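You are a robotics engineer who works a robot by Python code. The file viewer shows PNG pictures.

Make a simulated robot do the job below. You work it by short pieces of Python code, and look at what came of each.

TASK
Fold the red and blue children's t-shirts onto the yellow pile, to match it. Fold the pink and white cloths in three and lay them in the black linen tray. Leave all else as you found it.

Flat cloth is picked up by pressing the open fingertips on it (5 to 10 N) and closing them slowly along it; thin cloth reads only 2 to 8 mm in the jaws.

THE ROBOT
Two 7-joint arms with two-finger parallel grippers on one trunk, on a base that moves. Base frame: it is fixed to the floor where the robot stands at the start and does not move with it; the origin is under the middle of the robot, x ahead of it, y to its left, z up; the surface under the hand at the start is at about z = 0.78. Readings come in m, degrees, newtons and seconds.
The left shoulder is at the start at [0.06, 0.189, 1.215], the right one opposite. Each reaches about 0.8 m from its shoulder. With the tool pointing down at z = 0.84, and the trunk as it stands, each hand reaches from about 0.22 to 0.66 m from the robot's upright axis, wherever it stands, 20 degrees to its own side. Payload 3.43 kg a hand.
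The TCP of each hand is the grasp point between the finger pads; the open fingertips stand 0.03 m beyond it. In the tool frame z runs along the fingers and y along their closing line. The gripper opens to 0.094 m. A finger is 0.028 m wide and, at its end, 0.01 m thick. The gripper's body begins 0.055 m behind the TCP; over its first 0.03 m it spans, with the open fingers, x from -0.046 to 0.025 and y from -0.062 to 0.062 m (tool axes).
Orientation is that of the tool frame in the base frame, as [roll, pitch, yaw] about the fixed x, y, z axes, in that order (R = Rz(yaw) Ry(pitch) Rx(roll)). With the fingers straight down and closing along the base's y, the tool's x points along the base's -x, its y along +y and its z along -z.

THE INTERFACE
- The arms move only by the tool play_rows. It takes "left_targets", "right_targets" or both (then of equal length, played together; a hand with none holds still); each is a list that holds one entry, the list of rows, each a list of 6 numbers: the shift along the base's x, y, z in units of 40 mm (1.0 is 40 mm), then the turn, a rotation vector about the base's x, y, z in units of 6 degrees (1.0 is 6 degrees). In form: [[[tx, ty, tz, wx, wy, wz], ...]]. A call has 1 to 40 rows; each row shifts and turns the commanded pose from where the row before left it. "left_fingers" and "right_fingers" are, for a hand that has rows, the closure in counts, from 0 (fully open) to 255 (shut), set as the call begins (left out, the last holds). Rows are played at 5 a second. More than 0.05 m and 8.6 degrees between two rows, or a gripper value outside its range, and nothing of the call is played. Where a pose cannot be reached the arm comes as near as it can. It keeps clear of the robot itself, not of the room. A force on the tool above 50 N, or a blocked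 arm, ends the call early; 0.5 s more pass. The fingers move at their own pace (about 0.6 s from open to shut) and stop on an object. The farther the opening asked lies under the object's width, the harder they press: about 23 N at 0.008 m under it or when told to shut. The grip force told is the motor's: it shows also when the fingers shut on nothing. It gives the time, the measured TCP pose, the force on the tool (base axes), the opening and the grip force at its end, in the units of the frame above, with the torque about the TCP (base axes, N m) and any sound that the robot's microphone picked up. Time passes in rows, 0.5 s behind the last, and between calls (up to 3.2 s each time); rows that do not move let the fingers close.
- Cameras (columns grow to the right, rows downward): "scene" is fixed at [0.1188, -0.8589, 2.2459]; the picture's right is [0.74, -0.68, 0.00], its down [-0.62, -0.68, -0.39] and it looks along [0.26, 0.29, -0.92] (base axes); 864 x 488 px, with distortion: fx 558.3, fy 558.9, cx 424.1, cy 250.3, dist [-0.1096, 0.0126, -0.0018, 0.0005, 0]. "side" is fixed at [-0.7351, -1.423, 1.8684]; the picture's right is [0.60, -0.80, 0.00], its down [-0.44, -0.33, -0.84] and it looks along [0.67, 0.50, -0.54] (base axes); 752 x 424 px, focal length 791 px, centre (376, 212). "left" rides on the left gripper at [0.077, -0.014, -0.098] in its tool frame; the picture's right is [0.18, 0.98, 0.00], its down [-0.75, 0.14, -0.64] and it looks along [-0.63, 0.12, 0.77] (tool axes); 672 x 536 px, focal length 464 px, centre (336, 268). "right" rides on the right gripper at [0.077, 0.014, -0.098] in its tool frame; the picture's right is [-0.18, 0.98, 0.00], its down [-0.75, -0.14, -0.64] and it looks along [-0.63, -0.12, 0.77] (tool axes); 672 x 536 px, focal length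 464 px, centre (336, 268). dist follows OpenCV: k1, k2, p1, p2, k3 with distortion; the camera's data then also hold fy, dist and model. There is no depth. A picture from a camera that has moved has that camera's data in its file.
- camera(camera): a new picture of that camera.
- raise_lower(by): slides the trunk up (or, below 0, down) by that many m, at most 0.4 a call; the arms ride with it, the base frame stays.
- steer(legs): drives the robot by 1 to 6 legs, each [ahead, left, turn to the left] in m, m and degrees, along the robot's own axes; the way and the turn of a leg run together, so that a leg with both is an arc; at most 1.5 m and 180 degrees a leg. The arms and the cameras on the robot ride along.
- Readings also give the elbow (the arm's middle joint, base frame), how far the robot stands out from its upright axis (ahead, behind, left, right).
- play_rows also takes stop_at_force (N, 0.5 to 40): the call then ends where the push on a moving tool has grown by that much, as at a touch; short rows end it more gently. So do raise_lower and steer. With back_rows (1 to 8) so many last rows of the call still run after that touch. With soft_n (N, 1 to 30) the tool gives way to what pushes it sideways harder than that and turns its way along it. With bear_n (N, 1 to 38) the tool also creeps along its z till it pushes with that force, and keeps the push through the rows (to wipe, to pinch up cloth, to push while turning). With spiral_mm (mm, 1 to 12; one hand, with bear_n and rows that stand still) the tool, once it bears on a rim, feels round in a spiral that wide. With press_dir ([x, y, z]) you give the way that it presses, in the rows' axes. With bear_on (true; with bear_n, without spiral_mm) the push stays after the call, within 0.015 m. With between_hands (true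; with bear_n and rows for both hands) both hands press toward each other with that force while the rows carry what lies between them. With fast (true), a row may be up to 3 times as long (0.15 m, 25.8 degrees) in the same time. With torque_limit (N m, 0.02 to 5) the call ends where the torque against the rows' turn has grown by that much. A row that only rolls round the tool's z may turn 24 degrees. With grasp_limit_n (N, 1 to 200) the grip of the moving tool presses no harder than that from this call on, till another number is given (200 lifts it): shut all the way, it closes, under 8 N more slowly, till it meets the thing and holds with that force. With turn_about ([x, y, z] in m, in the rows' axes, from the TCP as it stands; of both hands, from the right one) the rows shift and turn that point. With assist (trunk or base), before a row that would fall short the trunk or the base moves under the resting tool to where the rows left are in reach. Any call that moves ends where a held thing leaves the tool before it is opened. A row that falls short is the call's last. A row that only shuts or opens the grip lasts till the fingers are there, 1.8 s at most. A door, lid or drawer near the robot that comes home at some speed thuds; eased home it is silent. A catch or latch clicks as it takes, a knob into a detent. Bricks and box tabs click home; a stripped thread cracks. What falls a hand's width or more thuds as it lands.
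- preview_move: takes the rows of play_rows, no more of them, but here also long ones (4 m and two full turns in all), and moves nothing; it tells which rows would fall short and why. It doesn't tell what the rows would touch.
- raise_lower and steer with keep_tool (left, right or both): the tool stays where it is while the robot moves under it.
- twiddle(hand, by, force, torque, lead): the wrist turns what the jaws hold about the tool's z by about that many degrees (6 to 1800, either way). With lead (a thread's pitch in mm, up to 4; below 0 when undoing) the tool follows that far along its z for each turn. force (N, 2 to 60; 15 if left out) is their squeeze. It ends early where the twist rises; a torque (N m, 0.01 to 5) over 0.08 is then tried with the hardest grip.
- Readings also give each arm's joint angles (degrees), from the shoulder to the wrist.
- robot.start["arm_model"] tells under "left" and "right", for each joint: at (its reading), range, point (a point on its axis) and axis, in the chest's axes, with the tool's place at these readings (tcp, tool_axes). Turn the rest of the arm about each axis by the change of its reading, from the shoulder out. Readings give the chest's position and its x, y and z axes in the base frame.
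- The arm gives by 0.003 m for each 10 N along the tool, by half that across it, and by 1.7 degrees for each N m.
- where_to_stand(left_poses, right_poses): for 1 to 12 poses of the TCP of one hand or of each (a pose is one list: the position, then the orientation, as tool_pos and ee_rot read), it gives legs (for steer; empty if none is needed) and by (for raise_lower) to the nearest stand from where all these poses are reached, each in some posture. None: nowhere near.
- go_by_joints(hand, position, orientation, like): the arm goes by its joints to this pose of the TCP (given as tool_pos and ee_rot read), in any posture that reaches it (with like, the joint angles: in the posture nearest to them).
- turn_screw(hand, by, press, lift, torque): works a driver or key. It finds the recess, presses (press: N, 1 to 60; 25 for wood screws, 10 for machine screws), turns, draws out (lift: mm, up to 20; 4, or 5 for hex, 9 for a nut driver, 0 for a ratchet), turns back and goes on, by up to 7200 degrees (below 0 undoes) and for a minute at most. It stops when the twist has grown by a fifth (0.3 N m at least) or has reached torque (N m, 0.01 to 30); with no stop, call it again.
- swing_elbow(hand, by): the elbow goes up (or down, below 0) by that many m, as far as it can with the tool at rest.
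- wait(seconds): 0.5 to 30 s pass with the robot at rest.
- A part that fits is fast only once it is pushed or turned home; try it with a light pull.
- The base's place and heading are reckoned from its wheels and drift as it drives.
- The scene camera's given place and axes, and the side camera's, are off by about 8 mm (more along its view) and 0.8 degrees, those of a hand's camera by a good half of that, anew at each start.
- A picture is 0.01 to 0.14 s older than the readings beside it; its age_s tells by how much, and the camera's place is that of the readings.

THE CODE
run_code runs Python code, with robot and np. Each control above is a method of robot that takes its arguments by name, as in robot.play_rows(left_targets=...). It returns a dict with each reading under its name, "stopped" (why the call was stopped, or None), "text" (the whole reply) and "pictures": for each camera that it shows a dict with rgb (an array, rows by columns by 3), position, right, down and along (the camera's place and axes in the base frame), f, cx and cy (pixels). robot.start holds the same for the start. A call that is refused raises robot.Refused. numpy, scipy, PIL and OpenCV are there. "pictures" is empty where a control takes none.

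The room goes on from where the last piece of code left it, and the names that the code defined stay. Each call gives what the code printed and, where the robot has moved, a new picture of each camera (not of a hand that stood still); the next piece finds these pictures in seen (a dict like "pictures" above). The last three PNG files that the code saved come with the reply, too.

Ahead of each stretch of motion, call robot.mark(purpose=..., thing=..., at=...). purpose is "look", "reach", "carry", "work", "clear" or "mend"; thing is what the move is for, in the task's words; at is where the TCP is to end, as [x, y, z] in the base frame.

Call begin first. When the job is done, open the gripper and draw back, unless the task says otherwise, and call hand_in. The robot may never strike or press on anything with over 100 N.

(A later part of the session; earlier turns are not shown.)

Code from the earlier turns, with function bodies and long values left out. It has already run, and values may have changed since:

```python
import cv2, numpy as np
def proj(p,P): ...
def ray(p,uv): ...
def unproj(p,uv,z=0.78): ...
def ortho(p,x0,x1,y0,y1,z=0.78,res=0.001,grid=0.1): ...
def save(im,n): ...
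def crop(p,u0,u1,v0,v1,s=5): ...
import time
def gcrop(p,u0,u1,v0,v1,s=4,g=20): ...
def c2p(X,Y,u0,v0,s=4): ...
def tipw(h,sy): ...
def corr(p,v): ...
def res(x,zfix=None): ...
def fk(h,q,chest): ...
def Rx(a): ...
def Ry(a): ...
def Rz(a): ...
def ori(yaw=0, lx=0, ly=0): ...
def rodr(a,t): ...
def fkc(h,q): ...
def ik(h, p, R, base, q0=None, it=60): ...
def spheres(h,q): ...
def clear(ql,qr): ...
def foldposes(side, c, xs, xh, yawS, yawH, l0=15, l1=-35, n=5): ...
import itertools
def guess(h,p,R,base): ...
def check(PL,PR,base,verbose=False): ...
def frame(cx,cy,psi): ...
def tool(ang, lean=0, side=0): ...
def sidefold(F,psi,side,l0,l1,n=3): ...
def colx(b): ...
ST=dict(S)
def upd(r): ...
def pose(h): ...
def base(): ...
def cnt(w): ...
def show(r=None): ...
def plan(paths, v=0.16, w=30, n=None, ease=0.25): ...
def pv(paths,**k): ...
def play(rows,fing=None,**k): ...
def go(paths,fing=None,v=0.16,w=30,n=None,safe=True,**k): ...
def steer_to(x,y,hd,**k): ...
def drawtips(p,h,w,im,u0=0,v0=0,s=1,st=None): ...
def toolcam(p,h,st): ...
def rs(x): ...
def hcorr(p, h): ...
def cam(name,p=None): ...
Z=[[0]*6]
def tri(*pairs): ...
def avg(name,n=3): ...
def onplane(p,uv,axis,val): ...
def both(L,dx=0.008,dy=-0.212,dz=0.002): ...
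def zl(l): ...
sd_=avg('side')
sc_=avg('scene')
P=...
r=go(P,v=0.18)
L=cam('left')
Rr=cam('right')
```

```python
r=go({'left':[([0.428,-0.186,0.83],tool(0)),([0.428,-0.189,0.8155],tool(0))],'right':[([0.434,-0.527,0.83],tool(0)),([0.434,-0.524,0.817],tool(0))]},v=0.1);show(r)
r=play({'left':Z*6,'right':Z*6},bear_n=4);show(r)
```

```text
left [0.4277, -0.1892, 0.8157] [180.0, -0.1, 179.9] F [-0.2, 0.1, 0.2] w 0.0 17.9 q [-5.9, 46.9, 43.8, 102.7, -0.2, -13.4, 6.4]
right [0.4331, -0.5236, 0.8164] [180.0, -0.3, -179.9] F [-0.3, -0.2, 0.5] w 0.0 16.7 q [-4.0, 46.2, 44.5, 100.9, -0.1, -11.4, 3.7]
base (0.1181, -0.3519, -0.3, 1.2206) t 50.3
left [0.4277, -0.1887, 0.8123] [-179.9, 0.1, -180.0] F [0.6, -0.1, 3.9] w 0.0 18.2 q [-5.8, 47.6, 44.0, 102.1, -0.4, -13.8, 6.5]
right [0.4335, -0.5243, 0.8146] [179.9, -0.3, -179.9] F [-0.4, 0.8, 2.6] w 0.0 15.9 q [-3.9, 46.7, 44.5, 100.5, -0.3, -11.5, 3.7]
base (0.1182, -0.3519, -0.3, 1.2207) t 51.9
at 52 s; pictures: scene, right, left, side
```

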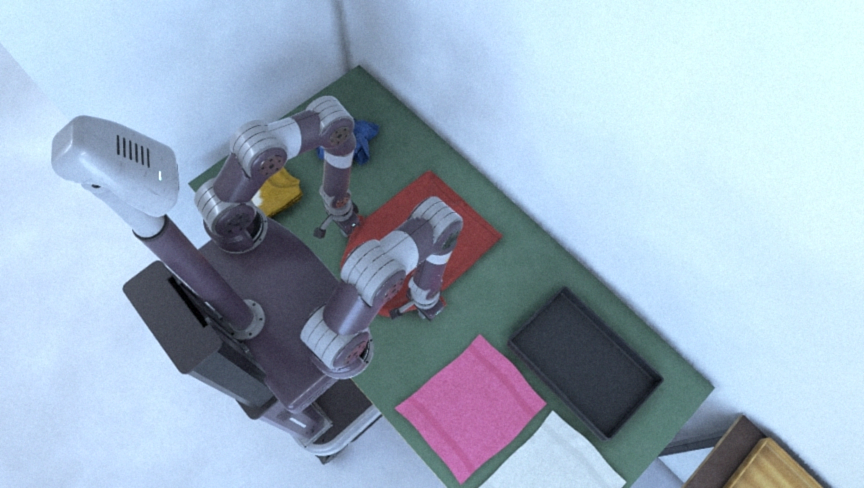

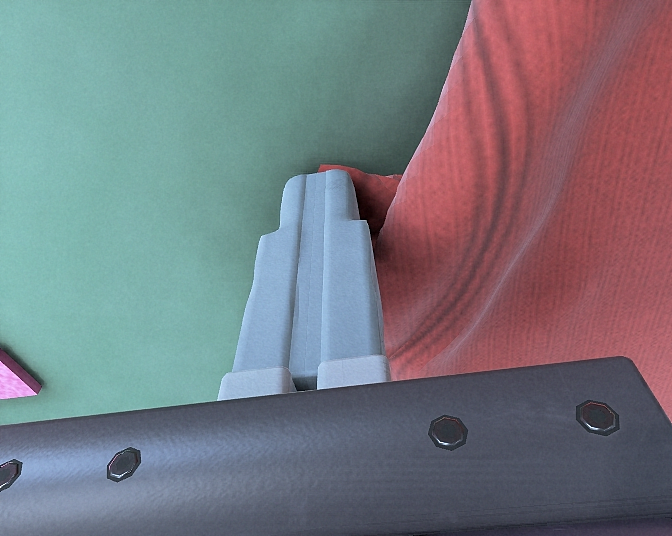

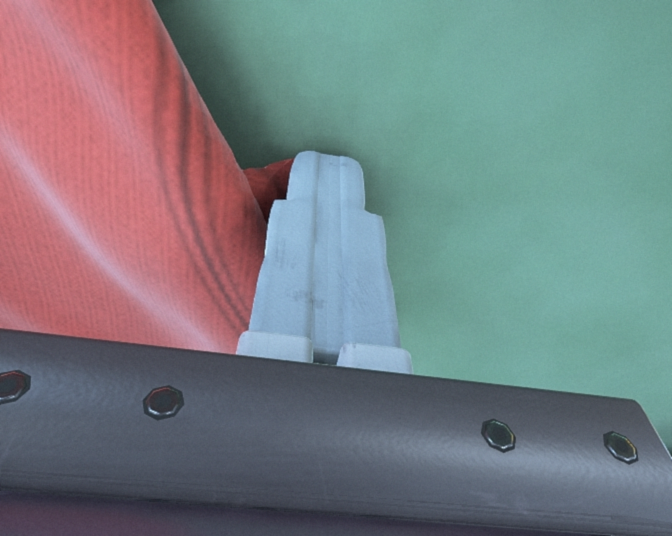

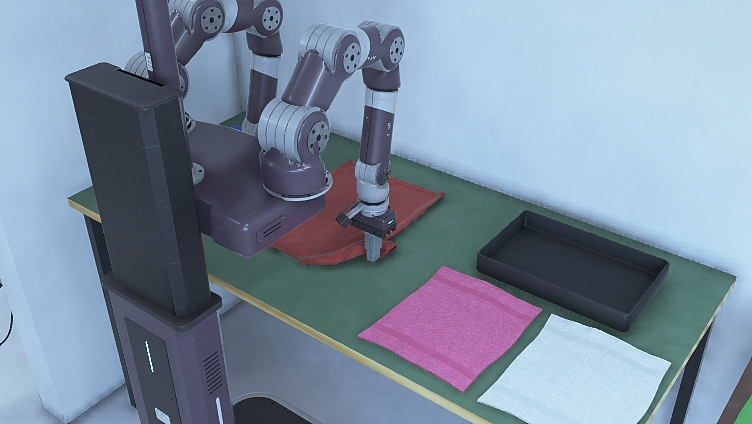

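```python
def lin(d,n): return [[d[0]/n/0.04,d[1]/n/0.04,d[2]/n/0.04,0,0,0]]*n
r=play({'left':lin([-0.003,0.09,0],8),'right':lin([-0.003,-0.084,0],8)},bear_n=4);show(r)
sd_=avg('side');sc_=avg('scene')
save(gcrop(sd_,230,460,140,300,6),'c1.png');save(ortho(sc_,0.15,0.85,-0.7,0.0,z=0.786,res=0.0008),'c2.png')
```

```text
left [0.4247, -0.0996, 0.8106] [-179.7, -0.1, 179.9] F [-0.1, -0.3, -0.1] w 0.0 17.9 q [15.2, 47.8, 44.0, 101.0, -1.5, -12.8, -13.5]
right [0.4299, -0.6077, 0.8132] [180.0, -0.3, -179.9] F [-0.3, 0.5, 0.3] w 0.0 15.9 q [14.9, 47.0, 44.1, 99.6, 0.4, -10.5, -15.8]
base (0.1182, -0.3519, -0.3, 1.2206) t 54.0
at 54 s; pictures: scene, right, left, side, c1.png, c2.png
```

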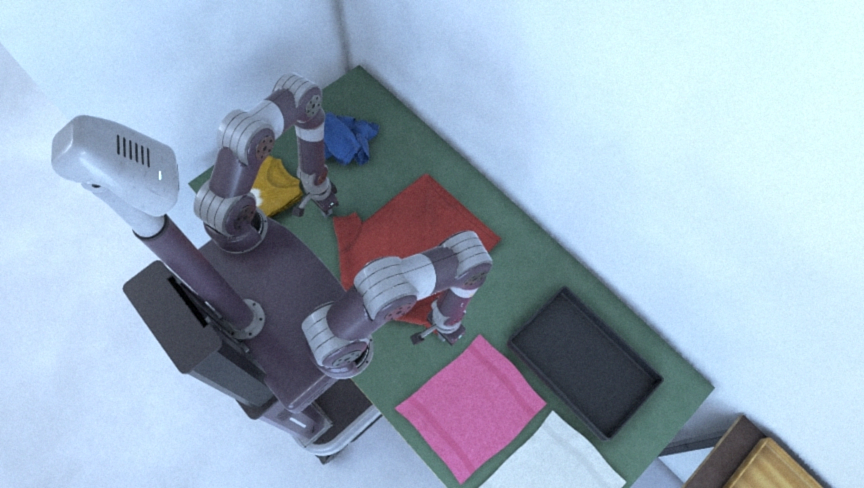

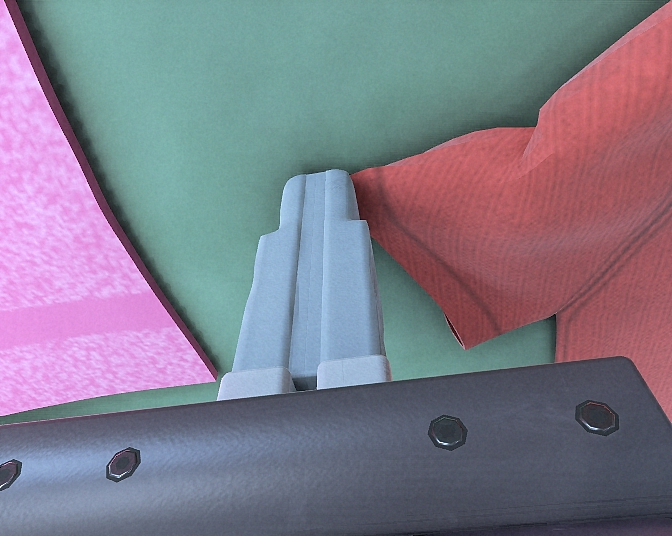

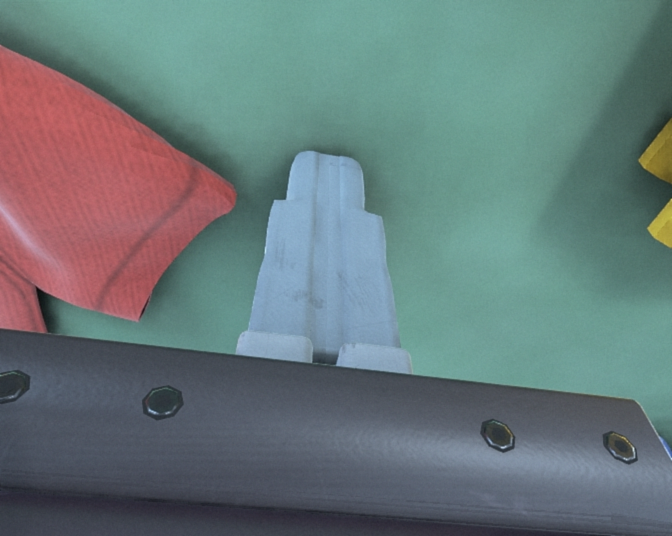

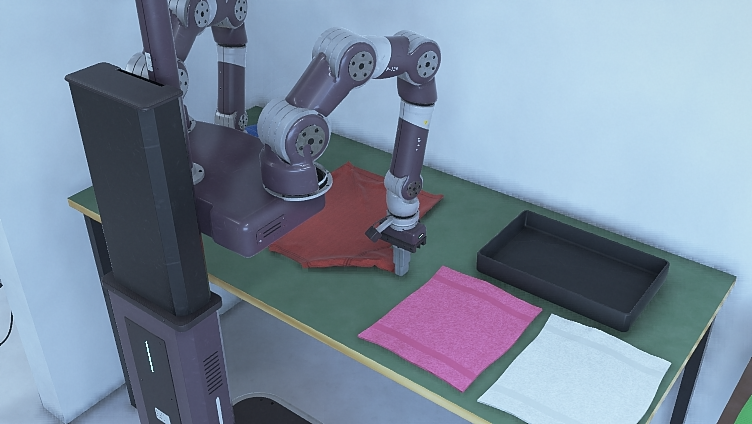

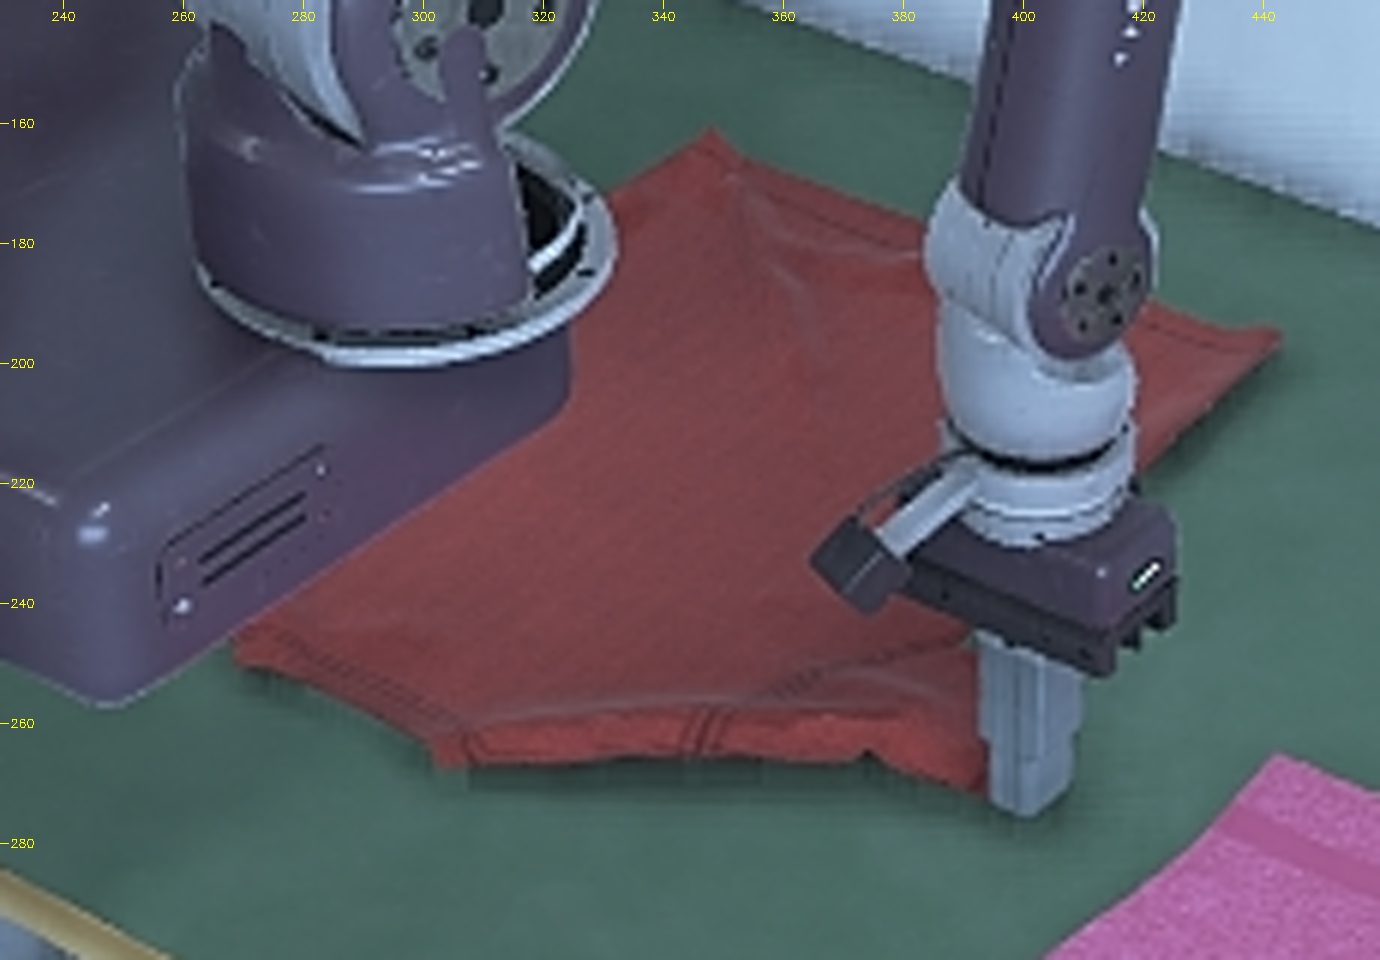

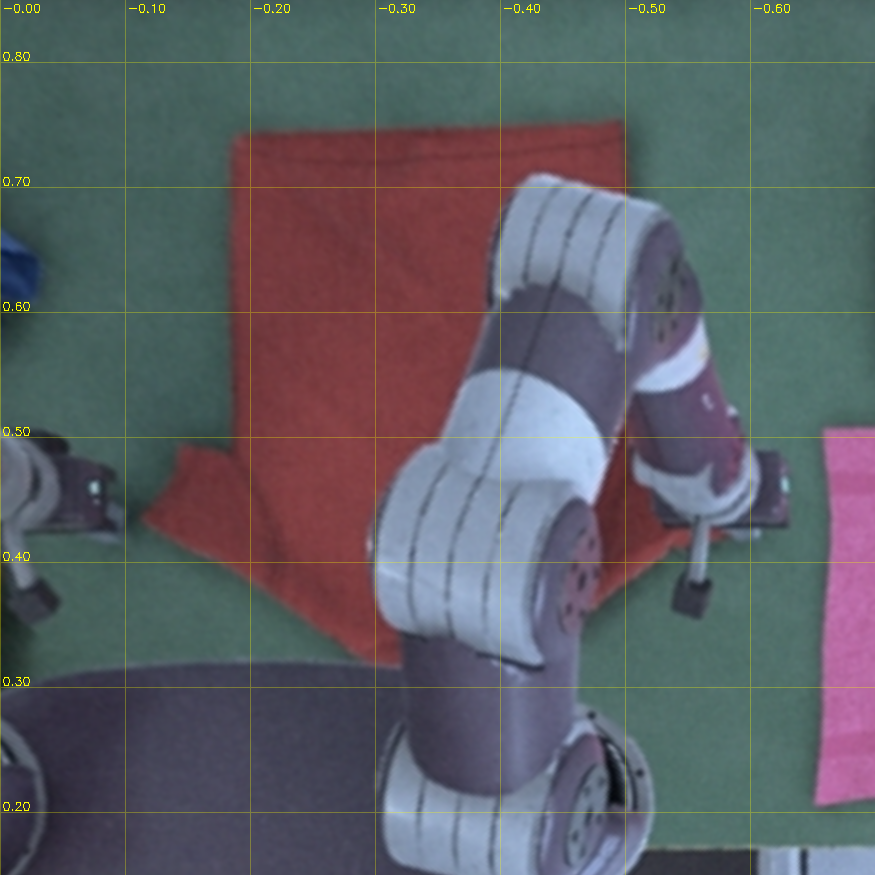

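```python
print('column corner',tri((sd_,(220,300)),(sc_,(308,398))), onplane(sd_,(220,300),1,-0.346-0.08),onplane(sd_,(220,300),1,-0.346-0.1))
c=-0.342
for fl in(25,35):
  out=[]
  for bx,by,hd in itertools.product((0.12,0.15,0.18,0.21),np.arange(0.1,0.31,0.05),(0,-10,-20,-30)):
    b=(bx,c+by,hd,1.22)
    Sv=[];Hm=[]
    for a in np.linspace(0,np.pi,4):
        Sv.append(([0.43,c-(0.08+0.13*np.cos(a)),0.812+0.10*np.sin(a)],tool(0)))
        Hm.append(([0.74,c-(0.08+0.06*np.cos(a)),0.815+0.04*np.sin(a)],tool(0,fl)))
    Sv.append(([0.43,c+0.10,0.82],tool(0)));Hm.append(([0.74,c+0.0,0.82],tool(0,fl)))
    r=check(Hm,Sv,b)
    if r[0]<0.002 and r[1]>0.0 and r[2]>0.0: out.append((bx,round(float(by),2),hd,r,round(float(colx(b)),3)))
  print(fl,len(out));[print('  ',o) for o in sorted(out,key=lambda o:-min(o[3][1],o[3][2]+.02))[:14]]
```

```text
column corner (array([ 0.0402, -0.4895,  0.9029]), array([0.0303, 0.0303])) [ 0.0529 -0.426   0.8677] [ 0.0373 -0.446   0.8877]
25 0
35 0
at 54 s; pictures: none, as the robot has not moved
```

```python
t=time.time()
for fy,fl,tz in((-25,30,1.22),(-25,30,1.13),(0,35,1.13),(-35,35,1.22)):
  out=[]
  for bx,by,hd in itertools.product((0.12,0.15,0.18),np.arange(0.1,0.31,0.04),(0,-15,-30)):
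    b=(bx,c+by,hd,tz)
    if colx(b)>0.15: continue
    Sv=[];Hm=[]
    for a in np.linspace(0,np.pi,4):
        Sv.append(([0.43,c-(0.08+0.13*np.cos(a)),0.812+0.10*np.sin(a)],tool(0)))
        Hm.append(([0.735,c-(0.08+0.06*np.cos(a)),0.815+0.04*np.sin(a)],tool(fy,fl)))
    Sv.append(([0.43,c+0.09,0.82],tool(0)));Hm.append(([0.735,c+0.0,0.82],tool(fy,fl)))
    r=check(Hm,Sv,b)
    if r[0]<0.002 and r[1]>-0.03 and r[2]>0.0: out.append((bx,round(float(by),2),hd,r,round(float(colx(b)),3)))
  print(fy,fl,tz,len(out));[print('  ',o) for o in sorted(out,key=lambda o:-min(o[3][1],o[3][2]+.02))[:7]]
print(time.time()-t)
```

```text
-25 30 1.22 5
   (0.12, 0.14, -30, (0.0, -0.004, 0.094), 0.096)
   (0.15, 0.18, -30, (0.0, -0.004, 0.096), 0.126)
   (0.12, 0.1, -30, (0.0, -0.006, 0.072), 0.096)
   (0.15, 0.14, -30, (0.0, -0.008, 0.076), 0.126)
   (0.15, 0.1, -30, (0.0, -0.012, 0.055), 0.126)
-25 30 1.13 12
   (0.15, 0.22, -30, (0.0, 0.022, 0.066), 0.126)
   (0.12, 0.18, -30, (0.0, 0.014, 0.072), 0.096)
   (0.15, 0.18, -30, (0.0, 0.013, 0.047), 0.126)
   (0.12, 0.14, -30, (0.0, 0.007, 0.052), 0.096)
   (0.15, 0.14, -30, (0.0, 0.005, 0.027), 0.126)
   (0.12, 0.1, -30, (0.0, 0.003, 0.033), 0.096)
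   (0.15, 0.1, -30, (0.0, -0.001, 0.007), 0.126)
0 35 1.13 6
   (0.12, 0.18, -30, (0.0, -0.01, 0.072), 0.096)
   (0.15, 0.18, -30, (0.0, -0.013, 0.047), 0.126)
   (0.12, 0.14, -30, (0.0, -0.018, 0.052), 0.096)
   (0.15, 0.14, -30, (0.0, -0.018, 0.027), 0.126)
   (0.12, 0.1, -30, (0.0, -0.021, 0.033), 0.096)
   (0.15, 0.1, -30, (0.0, -0.021, 0.007), 0.126)
-35 35 1.22 11
   (0.15, 0.1, -30, (0.0, 0.013, 0.055), 0.126)
   (0.12, 0.18, -30, (0.0, 0.01, 0.113), 0.096)
   (0.12, 0.1, -30, (0.0, 0.008, 0.072), 0.096)
   (0.12, 0.14, -30, (0.0, 0.003, 0.094), 0.096)
   (0.15, 0.18, -30, (0.0, 0.003, 0.096), 0.126)
   (0.15, 0.14, -30, (0.0, -0.003, 0.076), 0.126)
   (0.15, 0.14, -15, (0.0, -0.018, 0.063), 0.096)
8.0074622631073
at 54 s; pictures: none, as the robot has not moved
```

```python
def sf(fy,fl,nl,ny=0):
    Sv=[];Hm=[]
    for a in np.linspace(0,np.pi,5):
        Sv.append(([0.43,c-(0.08+0.13*np.cos(a)),0.812+0.10*np.sin(a)],Rx(nl*a/np.pi)@tool(ny)))
        Hm.append(([0.735,c-(0.08+0.06*np.cos(a)),0.815+0.04*np.sin(a)],tool(fy,fl)))
    Sv.append(([0.43,c+0.09,0.82],Rx(nl)@tool(ny)));Hm.append(([0.735,c+0.0,0.82],tool(fy,fl)))
    return Hm,Sv
for b in((0.15,c+0.2,-30,1.22),(0.15,c+0.22,-30,1.13),(0.15,c+0.24,-40,1.18)):
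  for nl in(0,20):
    print(b,nl);check(*sf(-30,35,nl),b,verbose=True)
```

```text
(0.15, -0.14200000000000002, -30, 1.22) 0
[-21.  99.   5.  25. -34.  21.  50.] [  4.  58.  31.  78.   0.  13. -34.] [0.    0.    0.146 0.23 ]
[-20.  82.  20.  32. -43.  16.  58.] [ -1.  43.  33.  90.   0.  14. -29.] [0.    0.    0.126 0.19 ]
[-16.  67.  39.  34. -55.  11.  68.] [-15.  34.  35. 100.   0.  11. -16.] [0.    0.    0.093 0.141]
[-13.  60.  55.  28. -63.   8.  74.] [-31.  38.  38.  98.   1.   6.  -0.] [0.    0.    0.052 0.1  ]
[-11.  64.  59.  20. -66.   7.  75.] [-37.  51.  39.  88.   3.   2.   4.] [0.    0.    0.022 0.122]
[ -9.  59.  66.  19. -68.   6.  75.] [-44.  51.  36.  89.   2.   3.  12.] [0.    0.    0.003 0.103]
(0.15, -0.14200000000000002, -30, 1.22) 20
[-21.  99.   5.  25. -34.  21.  50.] [  4.  58.  31.  78.   0.  13. -34.] [0.    0.    0.146 0.23 ]
[-20.  82.  20.  32. -43.  16.  58.] [  1.  45.  31.  89.  14.  18. -45.] [0.    0.    0.129 0.194]
[-16.  67.  39.  34. -55.  11.  68.] [ -9.  35.  36.  96.  30.  19. -50.] [0.    0.    0.106 0.15 ]
[-13.  60.  55.  28. -63.   8.  74.] [-21.  34.  46.  90.  54.  18. -62.] [0.    0.    0.09  0.114]
[-11.  64.  59.  20. -66.   7.  75.] [-25.  45.  56.  73.  69.  21. -73.] [0.    0.    0.084 0.138]
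[ -9.  59.  66.  19. -68.   6.  75.] [-32.  42.  58.  73.  74.  21. -70.] [0.    0.    0.065 0.118]
(0.15, -0.12200000000000003, -30, 1.13) 0
[-22.  81.  10.  37. -33.  23.  50.] [  6.  44.  29.  86.   0.  21. -36.] [0.    0.    0.146 0.217]
[-21.  70.  16.  44. -37.  20.  53.] [  2.  31.  28.  96.   0.  25. -32.] [0.    0.    0.126 0.197]
[-18.  57.  28.  52. -47.  14.  61.] [-12.  21.  30. 106.   0.  23. -19.] [0.    0.    0.098 0.151]
[-15.  48.  42.  50. -58.  10.  70.] [-27.  23.  34. 107.   0.  17.  -3.] [0.    0.    0.063 0.105]
[-13.  48.  51.  42. -64.   8.  74.] [-34.  34.  38. 100.   1.   8.   3.] [0.    0.    0.04  0.087]
[-11.  43.  58.  42. -66.   7.  75.] [-41.  33.  37. 100.   1.  10.  10.] [0.    0.    0.025 0.066]
(0.15, -0.12200000000000003, -30, 1.13) 20
[-22.  81.  10.  37. -33.  23.  50.] [  6.  44.  29.  86.   0.  21. -36.] [0.    0.    0.146 0.217]
[-21.  70.  16.  44. -37.  20.  53.] [  4.  33.  27.  94.   9.  29. -42.] [0.    0.    0.129 0.201]
[-18.  57.  28.  52. -47.  14.  61.] [ -6.  24.  29. 103.  19.  30. -41.] [0.    0.    0.106 0.159]
[-15.  48.  42.  50. -58.  10.  70.] [-18.  24.  35. 104.  37.  25. -47.] [0.    0.    0.097 0.118]
[-13.  48.  51.  42. -64.   8.  74.] [-22.  32.  46.  92.  58.  24. -65.] [0.    0.    0.094 0.105]
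[-11.  43.  58.  42. -66.   7.  75.] [-29.  30.  47.  93.  63.  23. -62.] [0.    0.    0.076 0.084]
(0.15, -0.10200000000000004, -40, 1.18) 0
[-14.  84.  15.  33. -42.  20.  60.] [ -3.  59.  24.  71.   0.  26. -37.] [0.    0.    0.146 0.264]
[-12.  71.  25.  39. -48.  17.  65.] [ -7.  44.  27.  83.   0.  27. -33.] [0.    0.    0.126 0.246]
[ -9.  58.  41.  41. -59.  13.  74.] [-19.  34.  30.  94.   0.  23. -21.] [0.    0.    0.101 0.187]
[ -6.  50.  57.  36. -68.  10.  81.] [-33.  35.  33.  96.   0.  16.  -8.] [0.    0.    0.066 0.128]
[ -4.  52.  64.  28. -72.   9.  84.] [-39.  46.  36.  88.   1.  10.  -2.] [0.    0.    0.044 0.12 ]
[ -2.  47.  71.  26. -75.   7.  85.] [-45.  45.  36.  89.   1.  10.   4.] [0.    0.    0.027 0.094]
(0.15, -0.10200000000000004, -40, 1.18) 20
[-14.  84.  15.  33. -42.  20.  60.] [ -3.  59.  24.  71.   0.  26. -37.] [0.    0.    0.146 0.264]
[-12.  71.  25.  39. -48.  17.  65.] [ -5.  46.  25.  81.   8.  31. -42.] [0.    0.    0.129 0.252]
[ -9.  58.  41.  41. -59.  13.  74.] [-14.  36.  28.  91.  18.  30. -42.] [0.    0.    0.108 0.198]
[ -6.  50.  57.  36. -68.  10.  81.] [-24.  37.  34.  92.  35.  26. -49.] [0.    0.    0.099 0.145]
[ -4.  52.  64.  28. -72.   9.  84.] [-28.  47.  40.  81.  52.  25. -62.] [0.    0.    0.096 0.142]
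[ -2.  47.  71.  26. -75.   7.  85.] [-34.  44.  42.  83.  57.  24. -61.] [0.    0.    0.077 0.116]
at 54 s; pictures: none, as the robot has not moved
```

```python
def pre(p,R,bf):
    # pose to take now so that, after the base goes to bf, the tool is at (p,R)
    b=base();Rr_=Rz(b[2]-bf[2])
    return Rr_@(np.array(p)-[bf[0],bf[1],bf[3]])+[b[0],b[1],b[3]],Rr_@R
bf=(0.155,-0.15,-30,1.14)
print(check(*sf(-25,28,12),(0.16,c+0.2,-30,1.14)))
pl=pre([0.73,-0.49,0.885],tool(-25,28),bf);pr=pre([0.425,-0.575,0.885],tool(0),bf)
print(pl[0],pr[0])
robot.mark(purpose='reach',thing='red t-shirt',at=[0.73,-0.49,0.82])
l0=pose('left');r0=pose('right')
P={'left':[(l0[0]+[0,0,0.06],l0[1]),pl],'right':[(r0[0]+[0,0,0.06],r0[1]),pr]}
r=go(P,{'left':cnt(0.032),'right':cnt(0.04)},v=0.2,w=35);show(r)
r=steer_to(*bf[:3]);show(r)
r=upd(robot.raise_lower(by=bf[3]-base()[3]));show(r)
```

```text
(0.0, 0.048, 0.06)
[ 0.78611907 -0.36234598  0.9656    ] [ 0.56330044 -0.58729455  0.9656    ]
left [0.7867, -0.3619, 0.9646] [179.6, 27.9, -175.2] F [-0.1, -0.1, 0.6] w 0.0319 0.0 q [-22.1, 80.2, -17.2, 65.7, 152.9, -28.9, -131.5]
right [0.5644, -0.588, 0.965] [-179.8, 0.1, -150.5] F [-0.4, 0.2, -0.1] w 0.04 0.1 q [6.7, 33.8, 25.2, 97.3, -0.4, 23.4, -36.2]
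base (0.1182, -0.3519, -0.3, 1.2208) t 59.2
left [0.7272, -0.4965, 0.9645] [179.5, 27.9, 154.7] F [-0.5, -0.3, 0.6] w 0.0319 0.0 q [-22.0, 80.1, -17.2, 65.7, 152.9, -28.9, -131.4]
right [0.4213, -0.5813, 0.9645] [-179.9, 0.1, 179.4] F [-0.1, 0.3, 0.1] w 0.04 0.2 q [6.7, 33.8, 25.2, 97.3, -0.4, 23.4, -36.2]
base (0.1569, -0.1493, -30.3, 1.221) t 61.2
left [0.7272, -0.4951, 0.8847] [179.6, 28.0, 154.7] F [-0.4, -0.5, 0.8] w 0.0319 0.0 q [-22.1, 80.2, -17.2, 65.6, 152.8, -28.9, -131.3]
right [0.4219, -0.5794, 0.8843] [-179.8, 0.1, 179.4] F [-0.1, 0.2, 0.1] w 0.04 0.1 q [6.6, 33.9, 25.2, 97.2, -0.4, 23.3, -36.1]
base (0.157, -0.149, -30.3, 1.1406) t 62.8
at 63 s; pictures: scene, right, left, side
```

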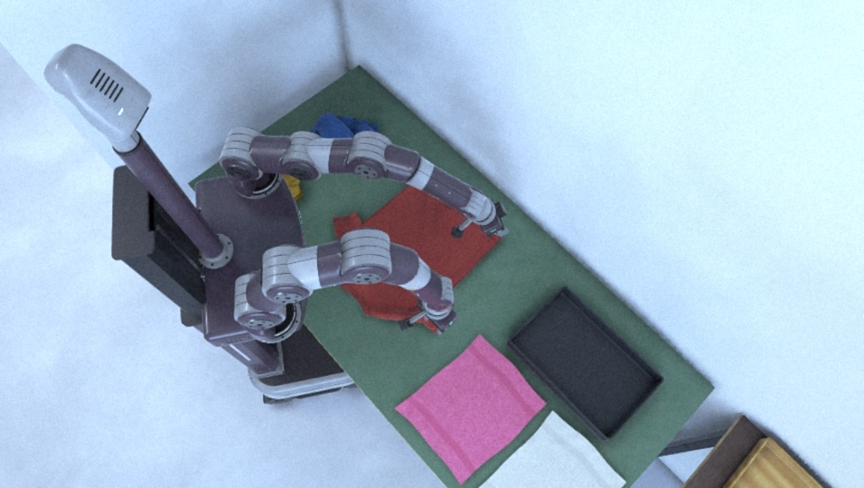

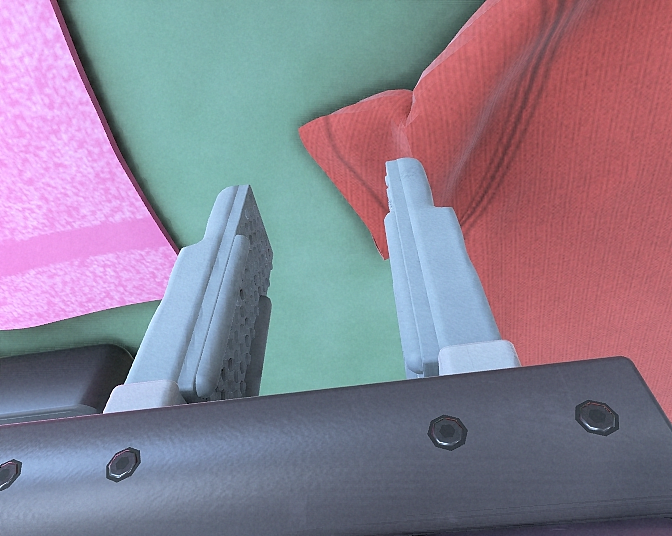

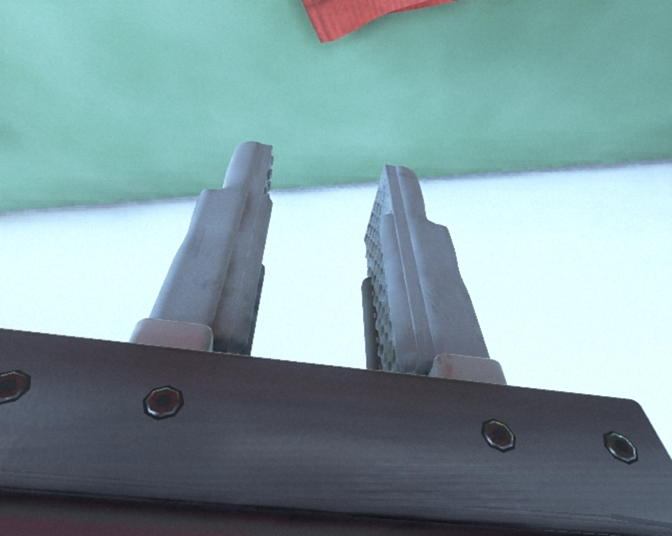

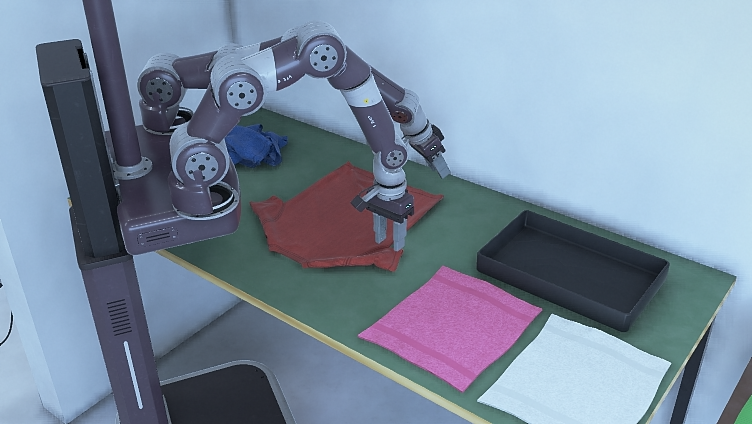

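```python
L=cam('left',seen['left']);Rr=cam('right',seen['right']);sd_=avg('side');sc_=avg('scene')
print('hem corner',unproj(L,[(322,43),(302,0),(455,0)],0.787));print('cuff',unproj(Rr,[(299,129),(385,260),(412,90)],0.786))
save(ortho(Rr,0.34,0.62,-0.68,-0.36,z=0.786,res=0.0004,grid=0.02),'c1.png')
save(np.hstack([ortho(sc_,0.25,0.85,-0.7,0.0,z=0.786,res=0.001,grid=0.05),ortho(sd_,0.25,0.85,-0.7,0.0,z=0.786,res=0.001,grid=0.05)]),'c2.png')
def tipcheck(h):
    t,R=pose(h);w=ST[h+'_gripper_width']
    return [proj(p,np.array([[0,-w/2-0.005,.03],[0,w/2+0.005,.03]])@R.T+t).round(1).tolist() for p in(sd_,sc_)]
im=gcrop(sd_,340,470,130,290,6)
for h in('left','right'): drawtips(sd_,h,ST[h+'_gripper_width'],im,340,130,6)
save(im,'c3.png')
```

```text
hem corner [[ 0.74525388 -0.50877801  0.787     ]
 [ 0.72651111 -0.51026941  0.787     ]
 [ 0.73768447 -0.45900989  0.787     ]]
cuff [[ 0.42235807 -0.59205738  0.786     ]
 [ 0.50123866 -0.56466489  0.786     ]
 [ 0.41495261 -0.54290837  0.786     ]]
at 63 s; pictures: c1.png, c2.png, c3.png
```

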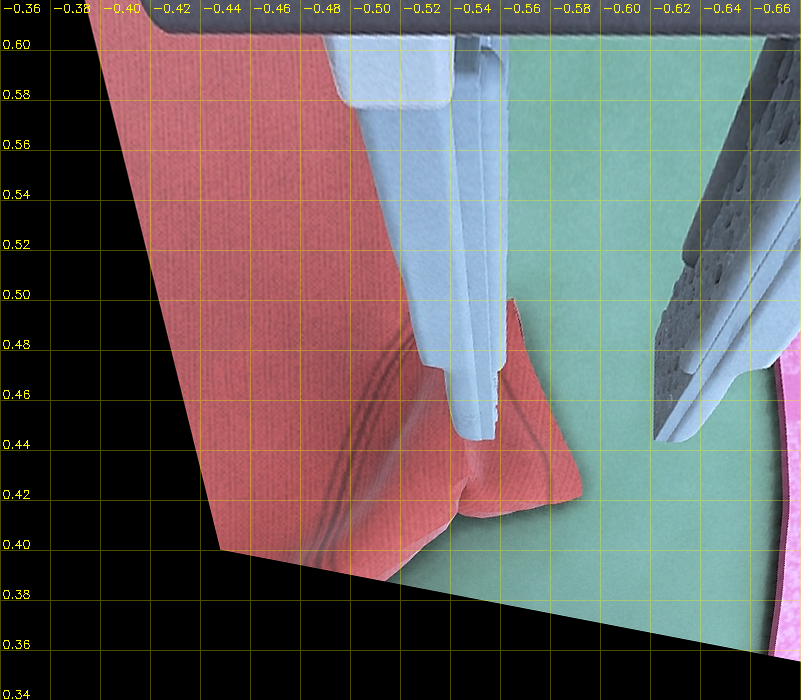

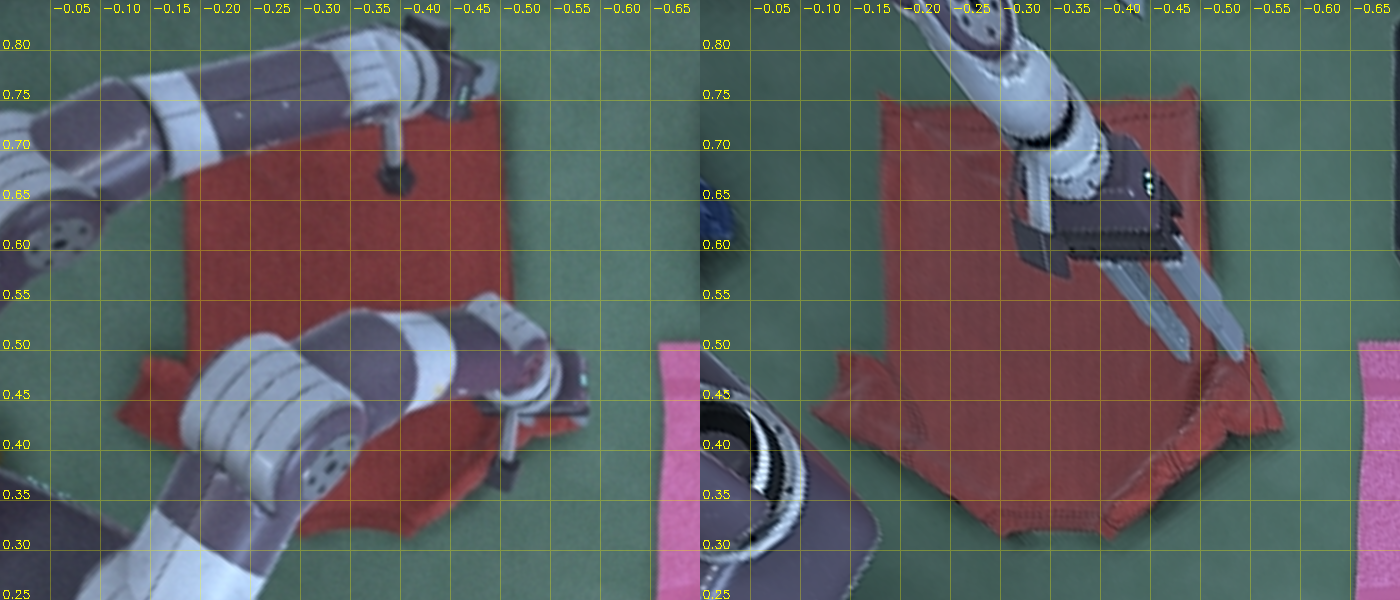

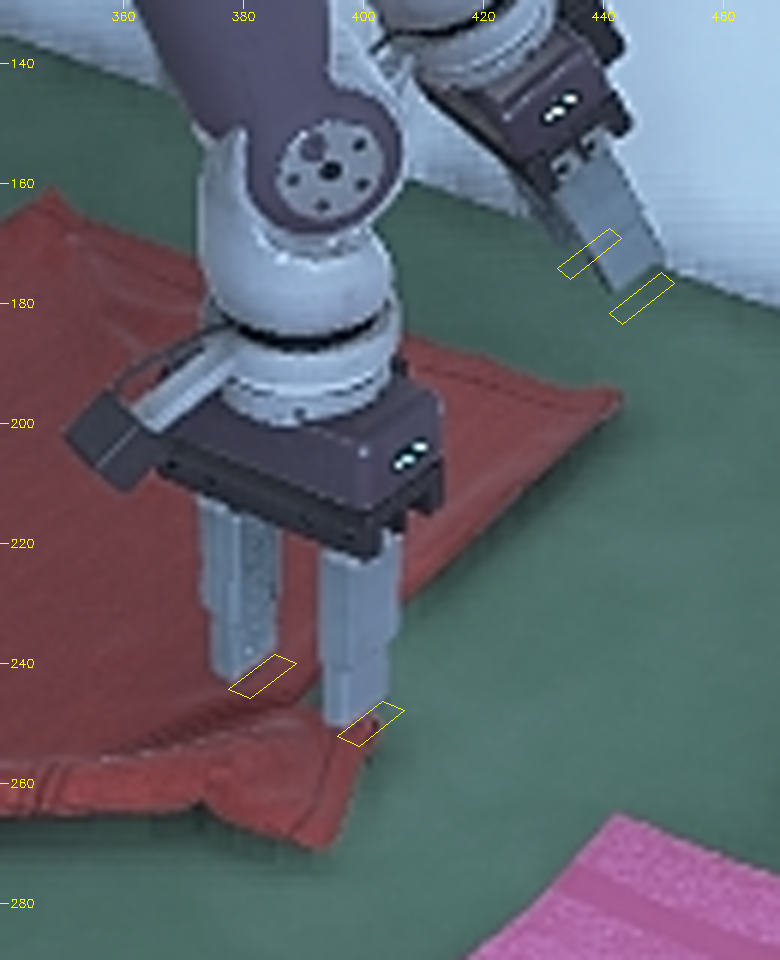

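```python
DOWN=[0,0,-1]
robot.mark(purpose='reach',thing='red t-shirt',at=[0.716,-0.4905,0.814])
P={'left':[([0.716,-0.4905,0.84],tool(-25,28)),([0.716,-0.4905,0.819],tool(-25,28))],'right':[([0.436,-0.564,0.84],tool(0)),([0.436,-0.564,0.817],tool(0))]}
r=go(P,{'right':cnt(0.033)},v=0.1);show(r)
r=play({'left':Z*7,'right':Z*7},bear_n=7,press_dir=DOWN);show(r)
```

```text
left [0.7164, -0.4906, 0.8183] [-179.9, 28.0, 155.0] F [-0.2, -0.3, 0.5] w 0.0319 0.0 q [-22.6, 86.1, -14.3, 63.3, 146.1, -23.2, -123.1]
right [0.4364, -0.5643, 0.8174] [-180.0, 0.0, 179.9] F [-0.2, 0.4, 1.2] w 0.033 0.3 q [3.6, 44.2, 27.6, 90.7, -0.2, 17.3, -33.7]
base (0.157, -0.149, -30.3, 1.1406) t 64.7
left [0.7159, -0.4911, 0.811] [180.0, 28.2, 155.1] F [0.4, 0.4, 7.6] w 0.0321 0.4 q [-22.8, 87.6, -14.1, 61.6, 145.6, -23.3, -122.5]
right [0.4363, -0.5644, 0.8154] [179.9, 0.1, 180.0] F [-0.5, 0.3, 8.4] w 0.0331 0.4 q [3.7, 44.7, 27.6, 90.3, 0.3, 17.3, -34.3]
base (0.157, -0.149, -30.3, 1.1407) t 66.3
at 66 s; pictures: scene, right, left, side
```

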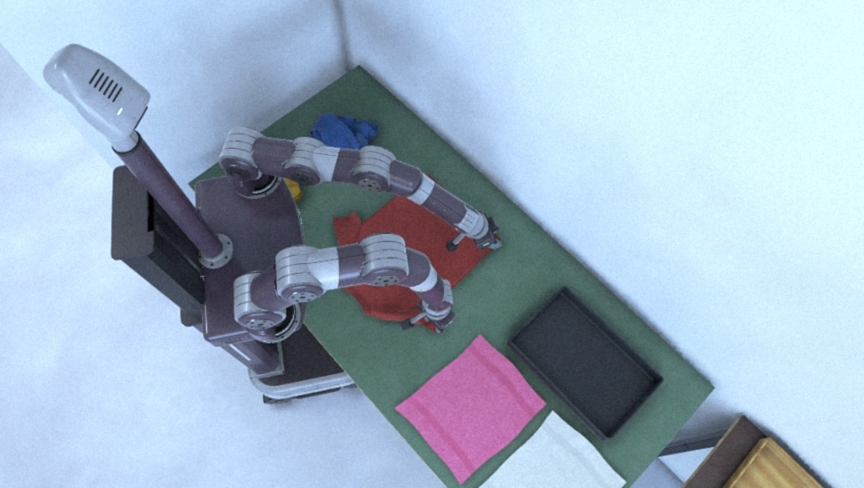

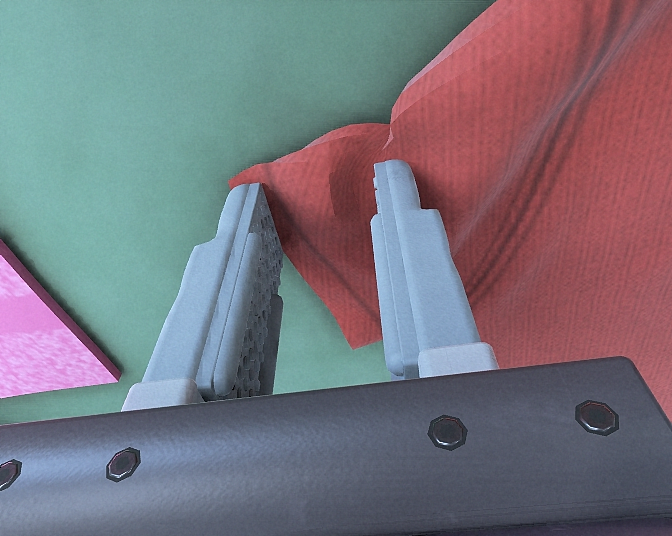

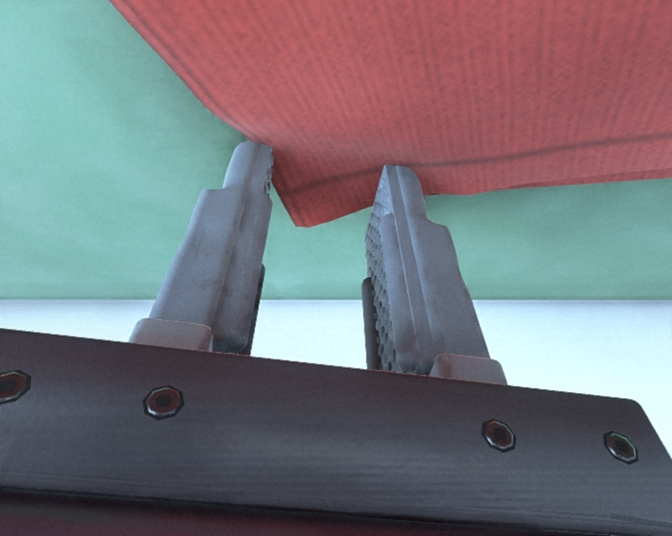

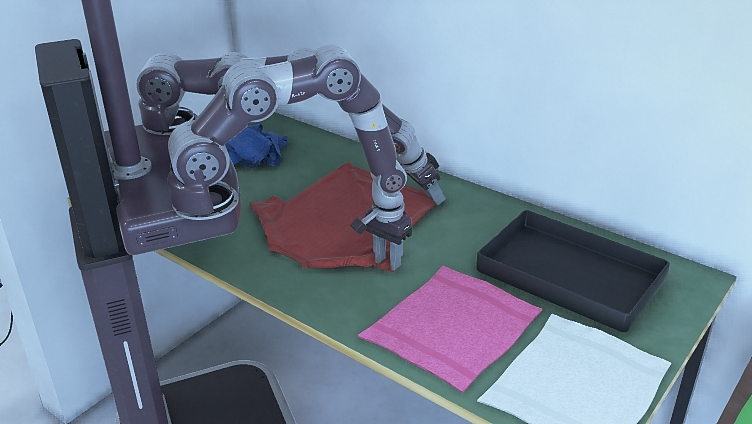

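```python
robot.mark(purpose='work',thing='red t-shirt',at=[0.72,-0.415,0.83])
r=play({'left':lin([0.005,0.011,0],2)+Z*4,'right':Z*6},{'left':255,'right':255},bear_n=7,press_dir=DOWN,grasp_limit_n=25);show(r)
```

```text
left [0.7212, -0.4808, 0.8112] [-180.0, 28.1, 154.9] F [-1.1, -1.4, 7.0] w 0.0021 8.0 q [-21.6, 86.3, -13.5, 63.7, 145.0, -21.7, -122.9]
right [0.4363, -0.564, 0.8157] [179.9, 0.1, 180.0] F [-0.2, 1.2, 7.1] w 0.0065 4.3 q [3.7, 44.7, 27.6, 90.3, 0.4, 17.4, -34.4]
base (0.157, -0.149, -30.3, 1.1407) t 67.7
at 68 s; pictures: scene, right, left, side
```

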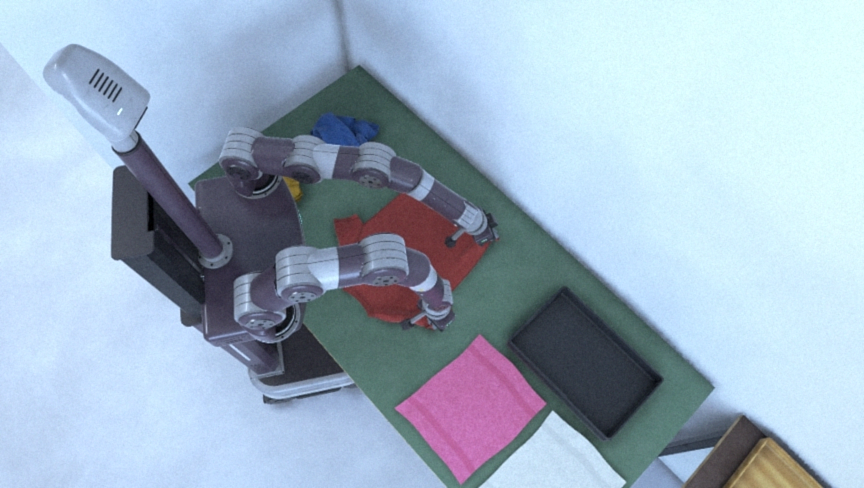

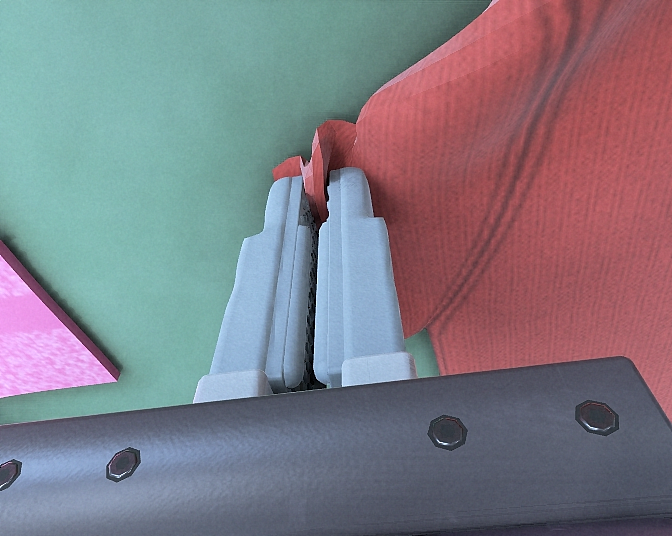

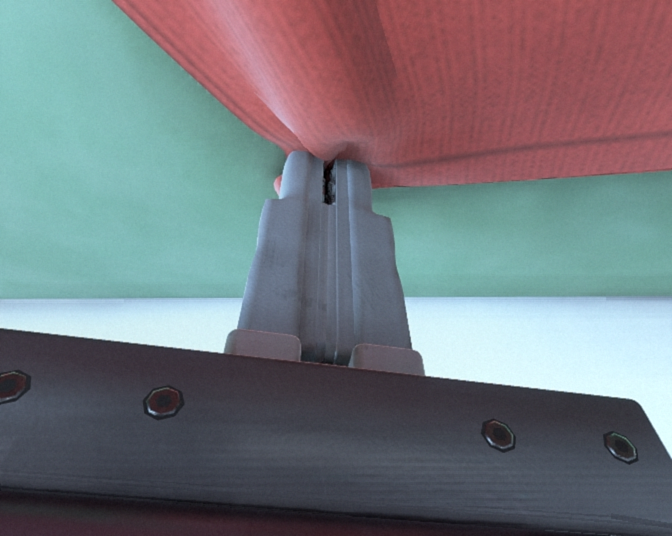

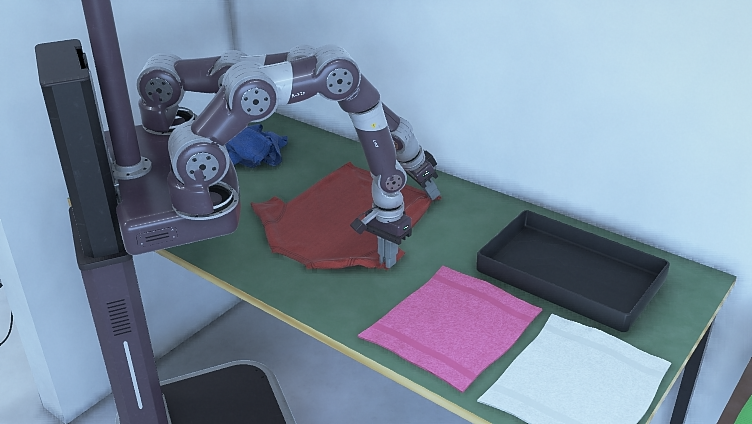

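```python
P={'left':[([0.721,-0.472,0.833],tool(-25,28)),([0.72,-0.445,0.85],tool(-25,28))],
   'right':[([0.431,-0.548,0.875],tool(0)),([0.424,-0.46,0.925],Rx(3)@tool(0))]}
r=go(P,{'left':255,'right':255},v=0.1,grasp_limit_n=200);show(r)
sd_=avg('side');sc_=avg('scene')
save(gcrop(sd_,230,460,140,300,6),'c1.png')
```

```text
left [0.72, -0.4444, 0.8464] [179.8, 27.7, 154.8] F [-0.4, -0.4, 1.0] w 0.0019 7.6 q [-19.2, 74.6, -11.0, 78.9, 135.8, -16.3, -115.1]
right [0.4238, -0.4605, 0.923] [177.0, -0.3, 179.9] F [0.2, 0.2, -0.3] w 0.0039 23.4 q [-8.5, 21.3, 27.5, 109.5, 6.8, 23.1, -28.1]
base (0.157, -0.149, -30.3, 1.1406) t 70.4
at 70 s; pictures: scene, right, left, side, c1.png
```

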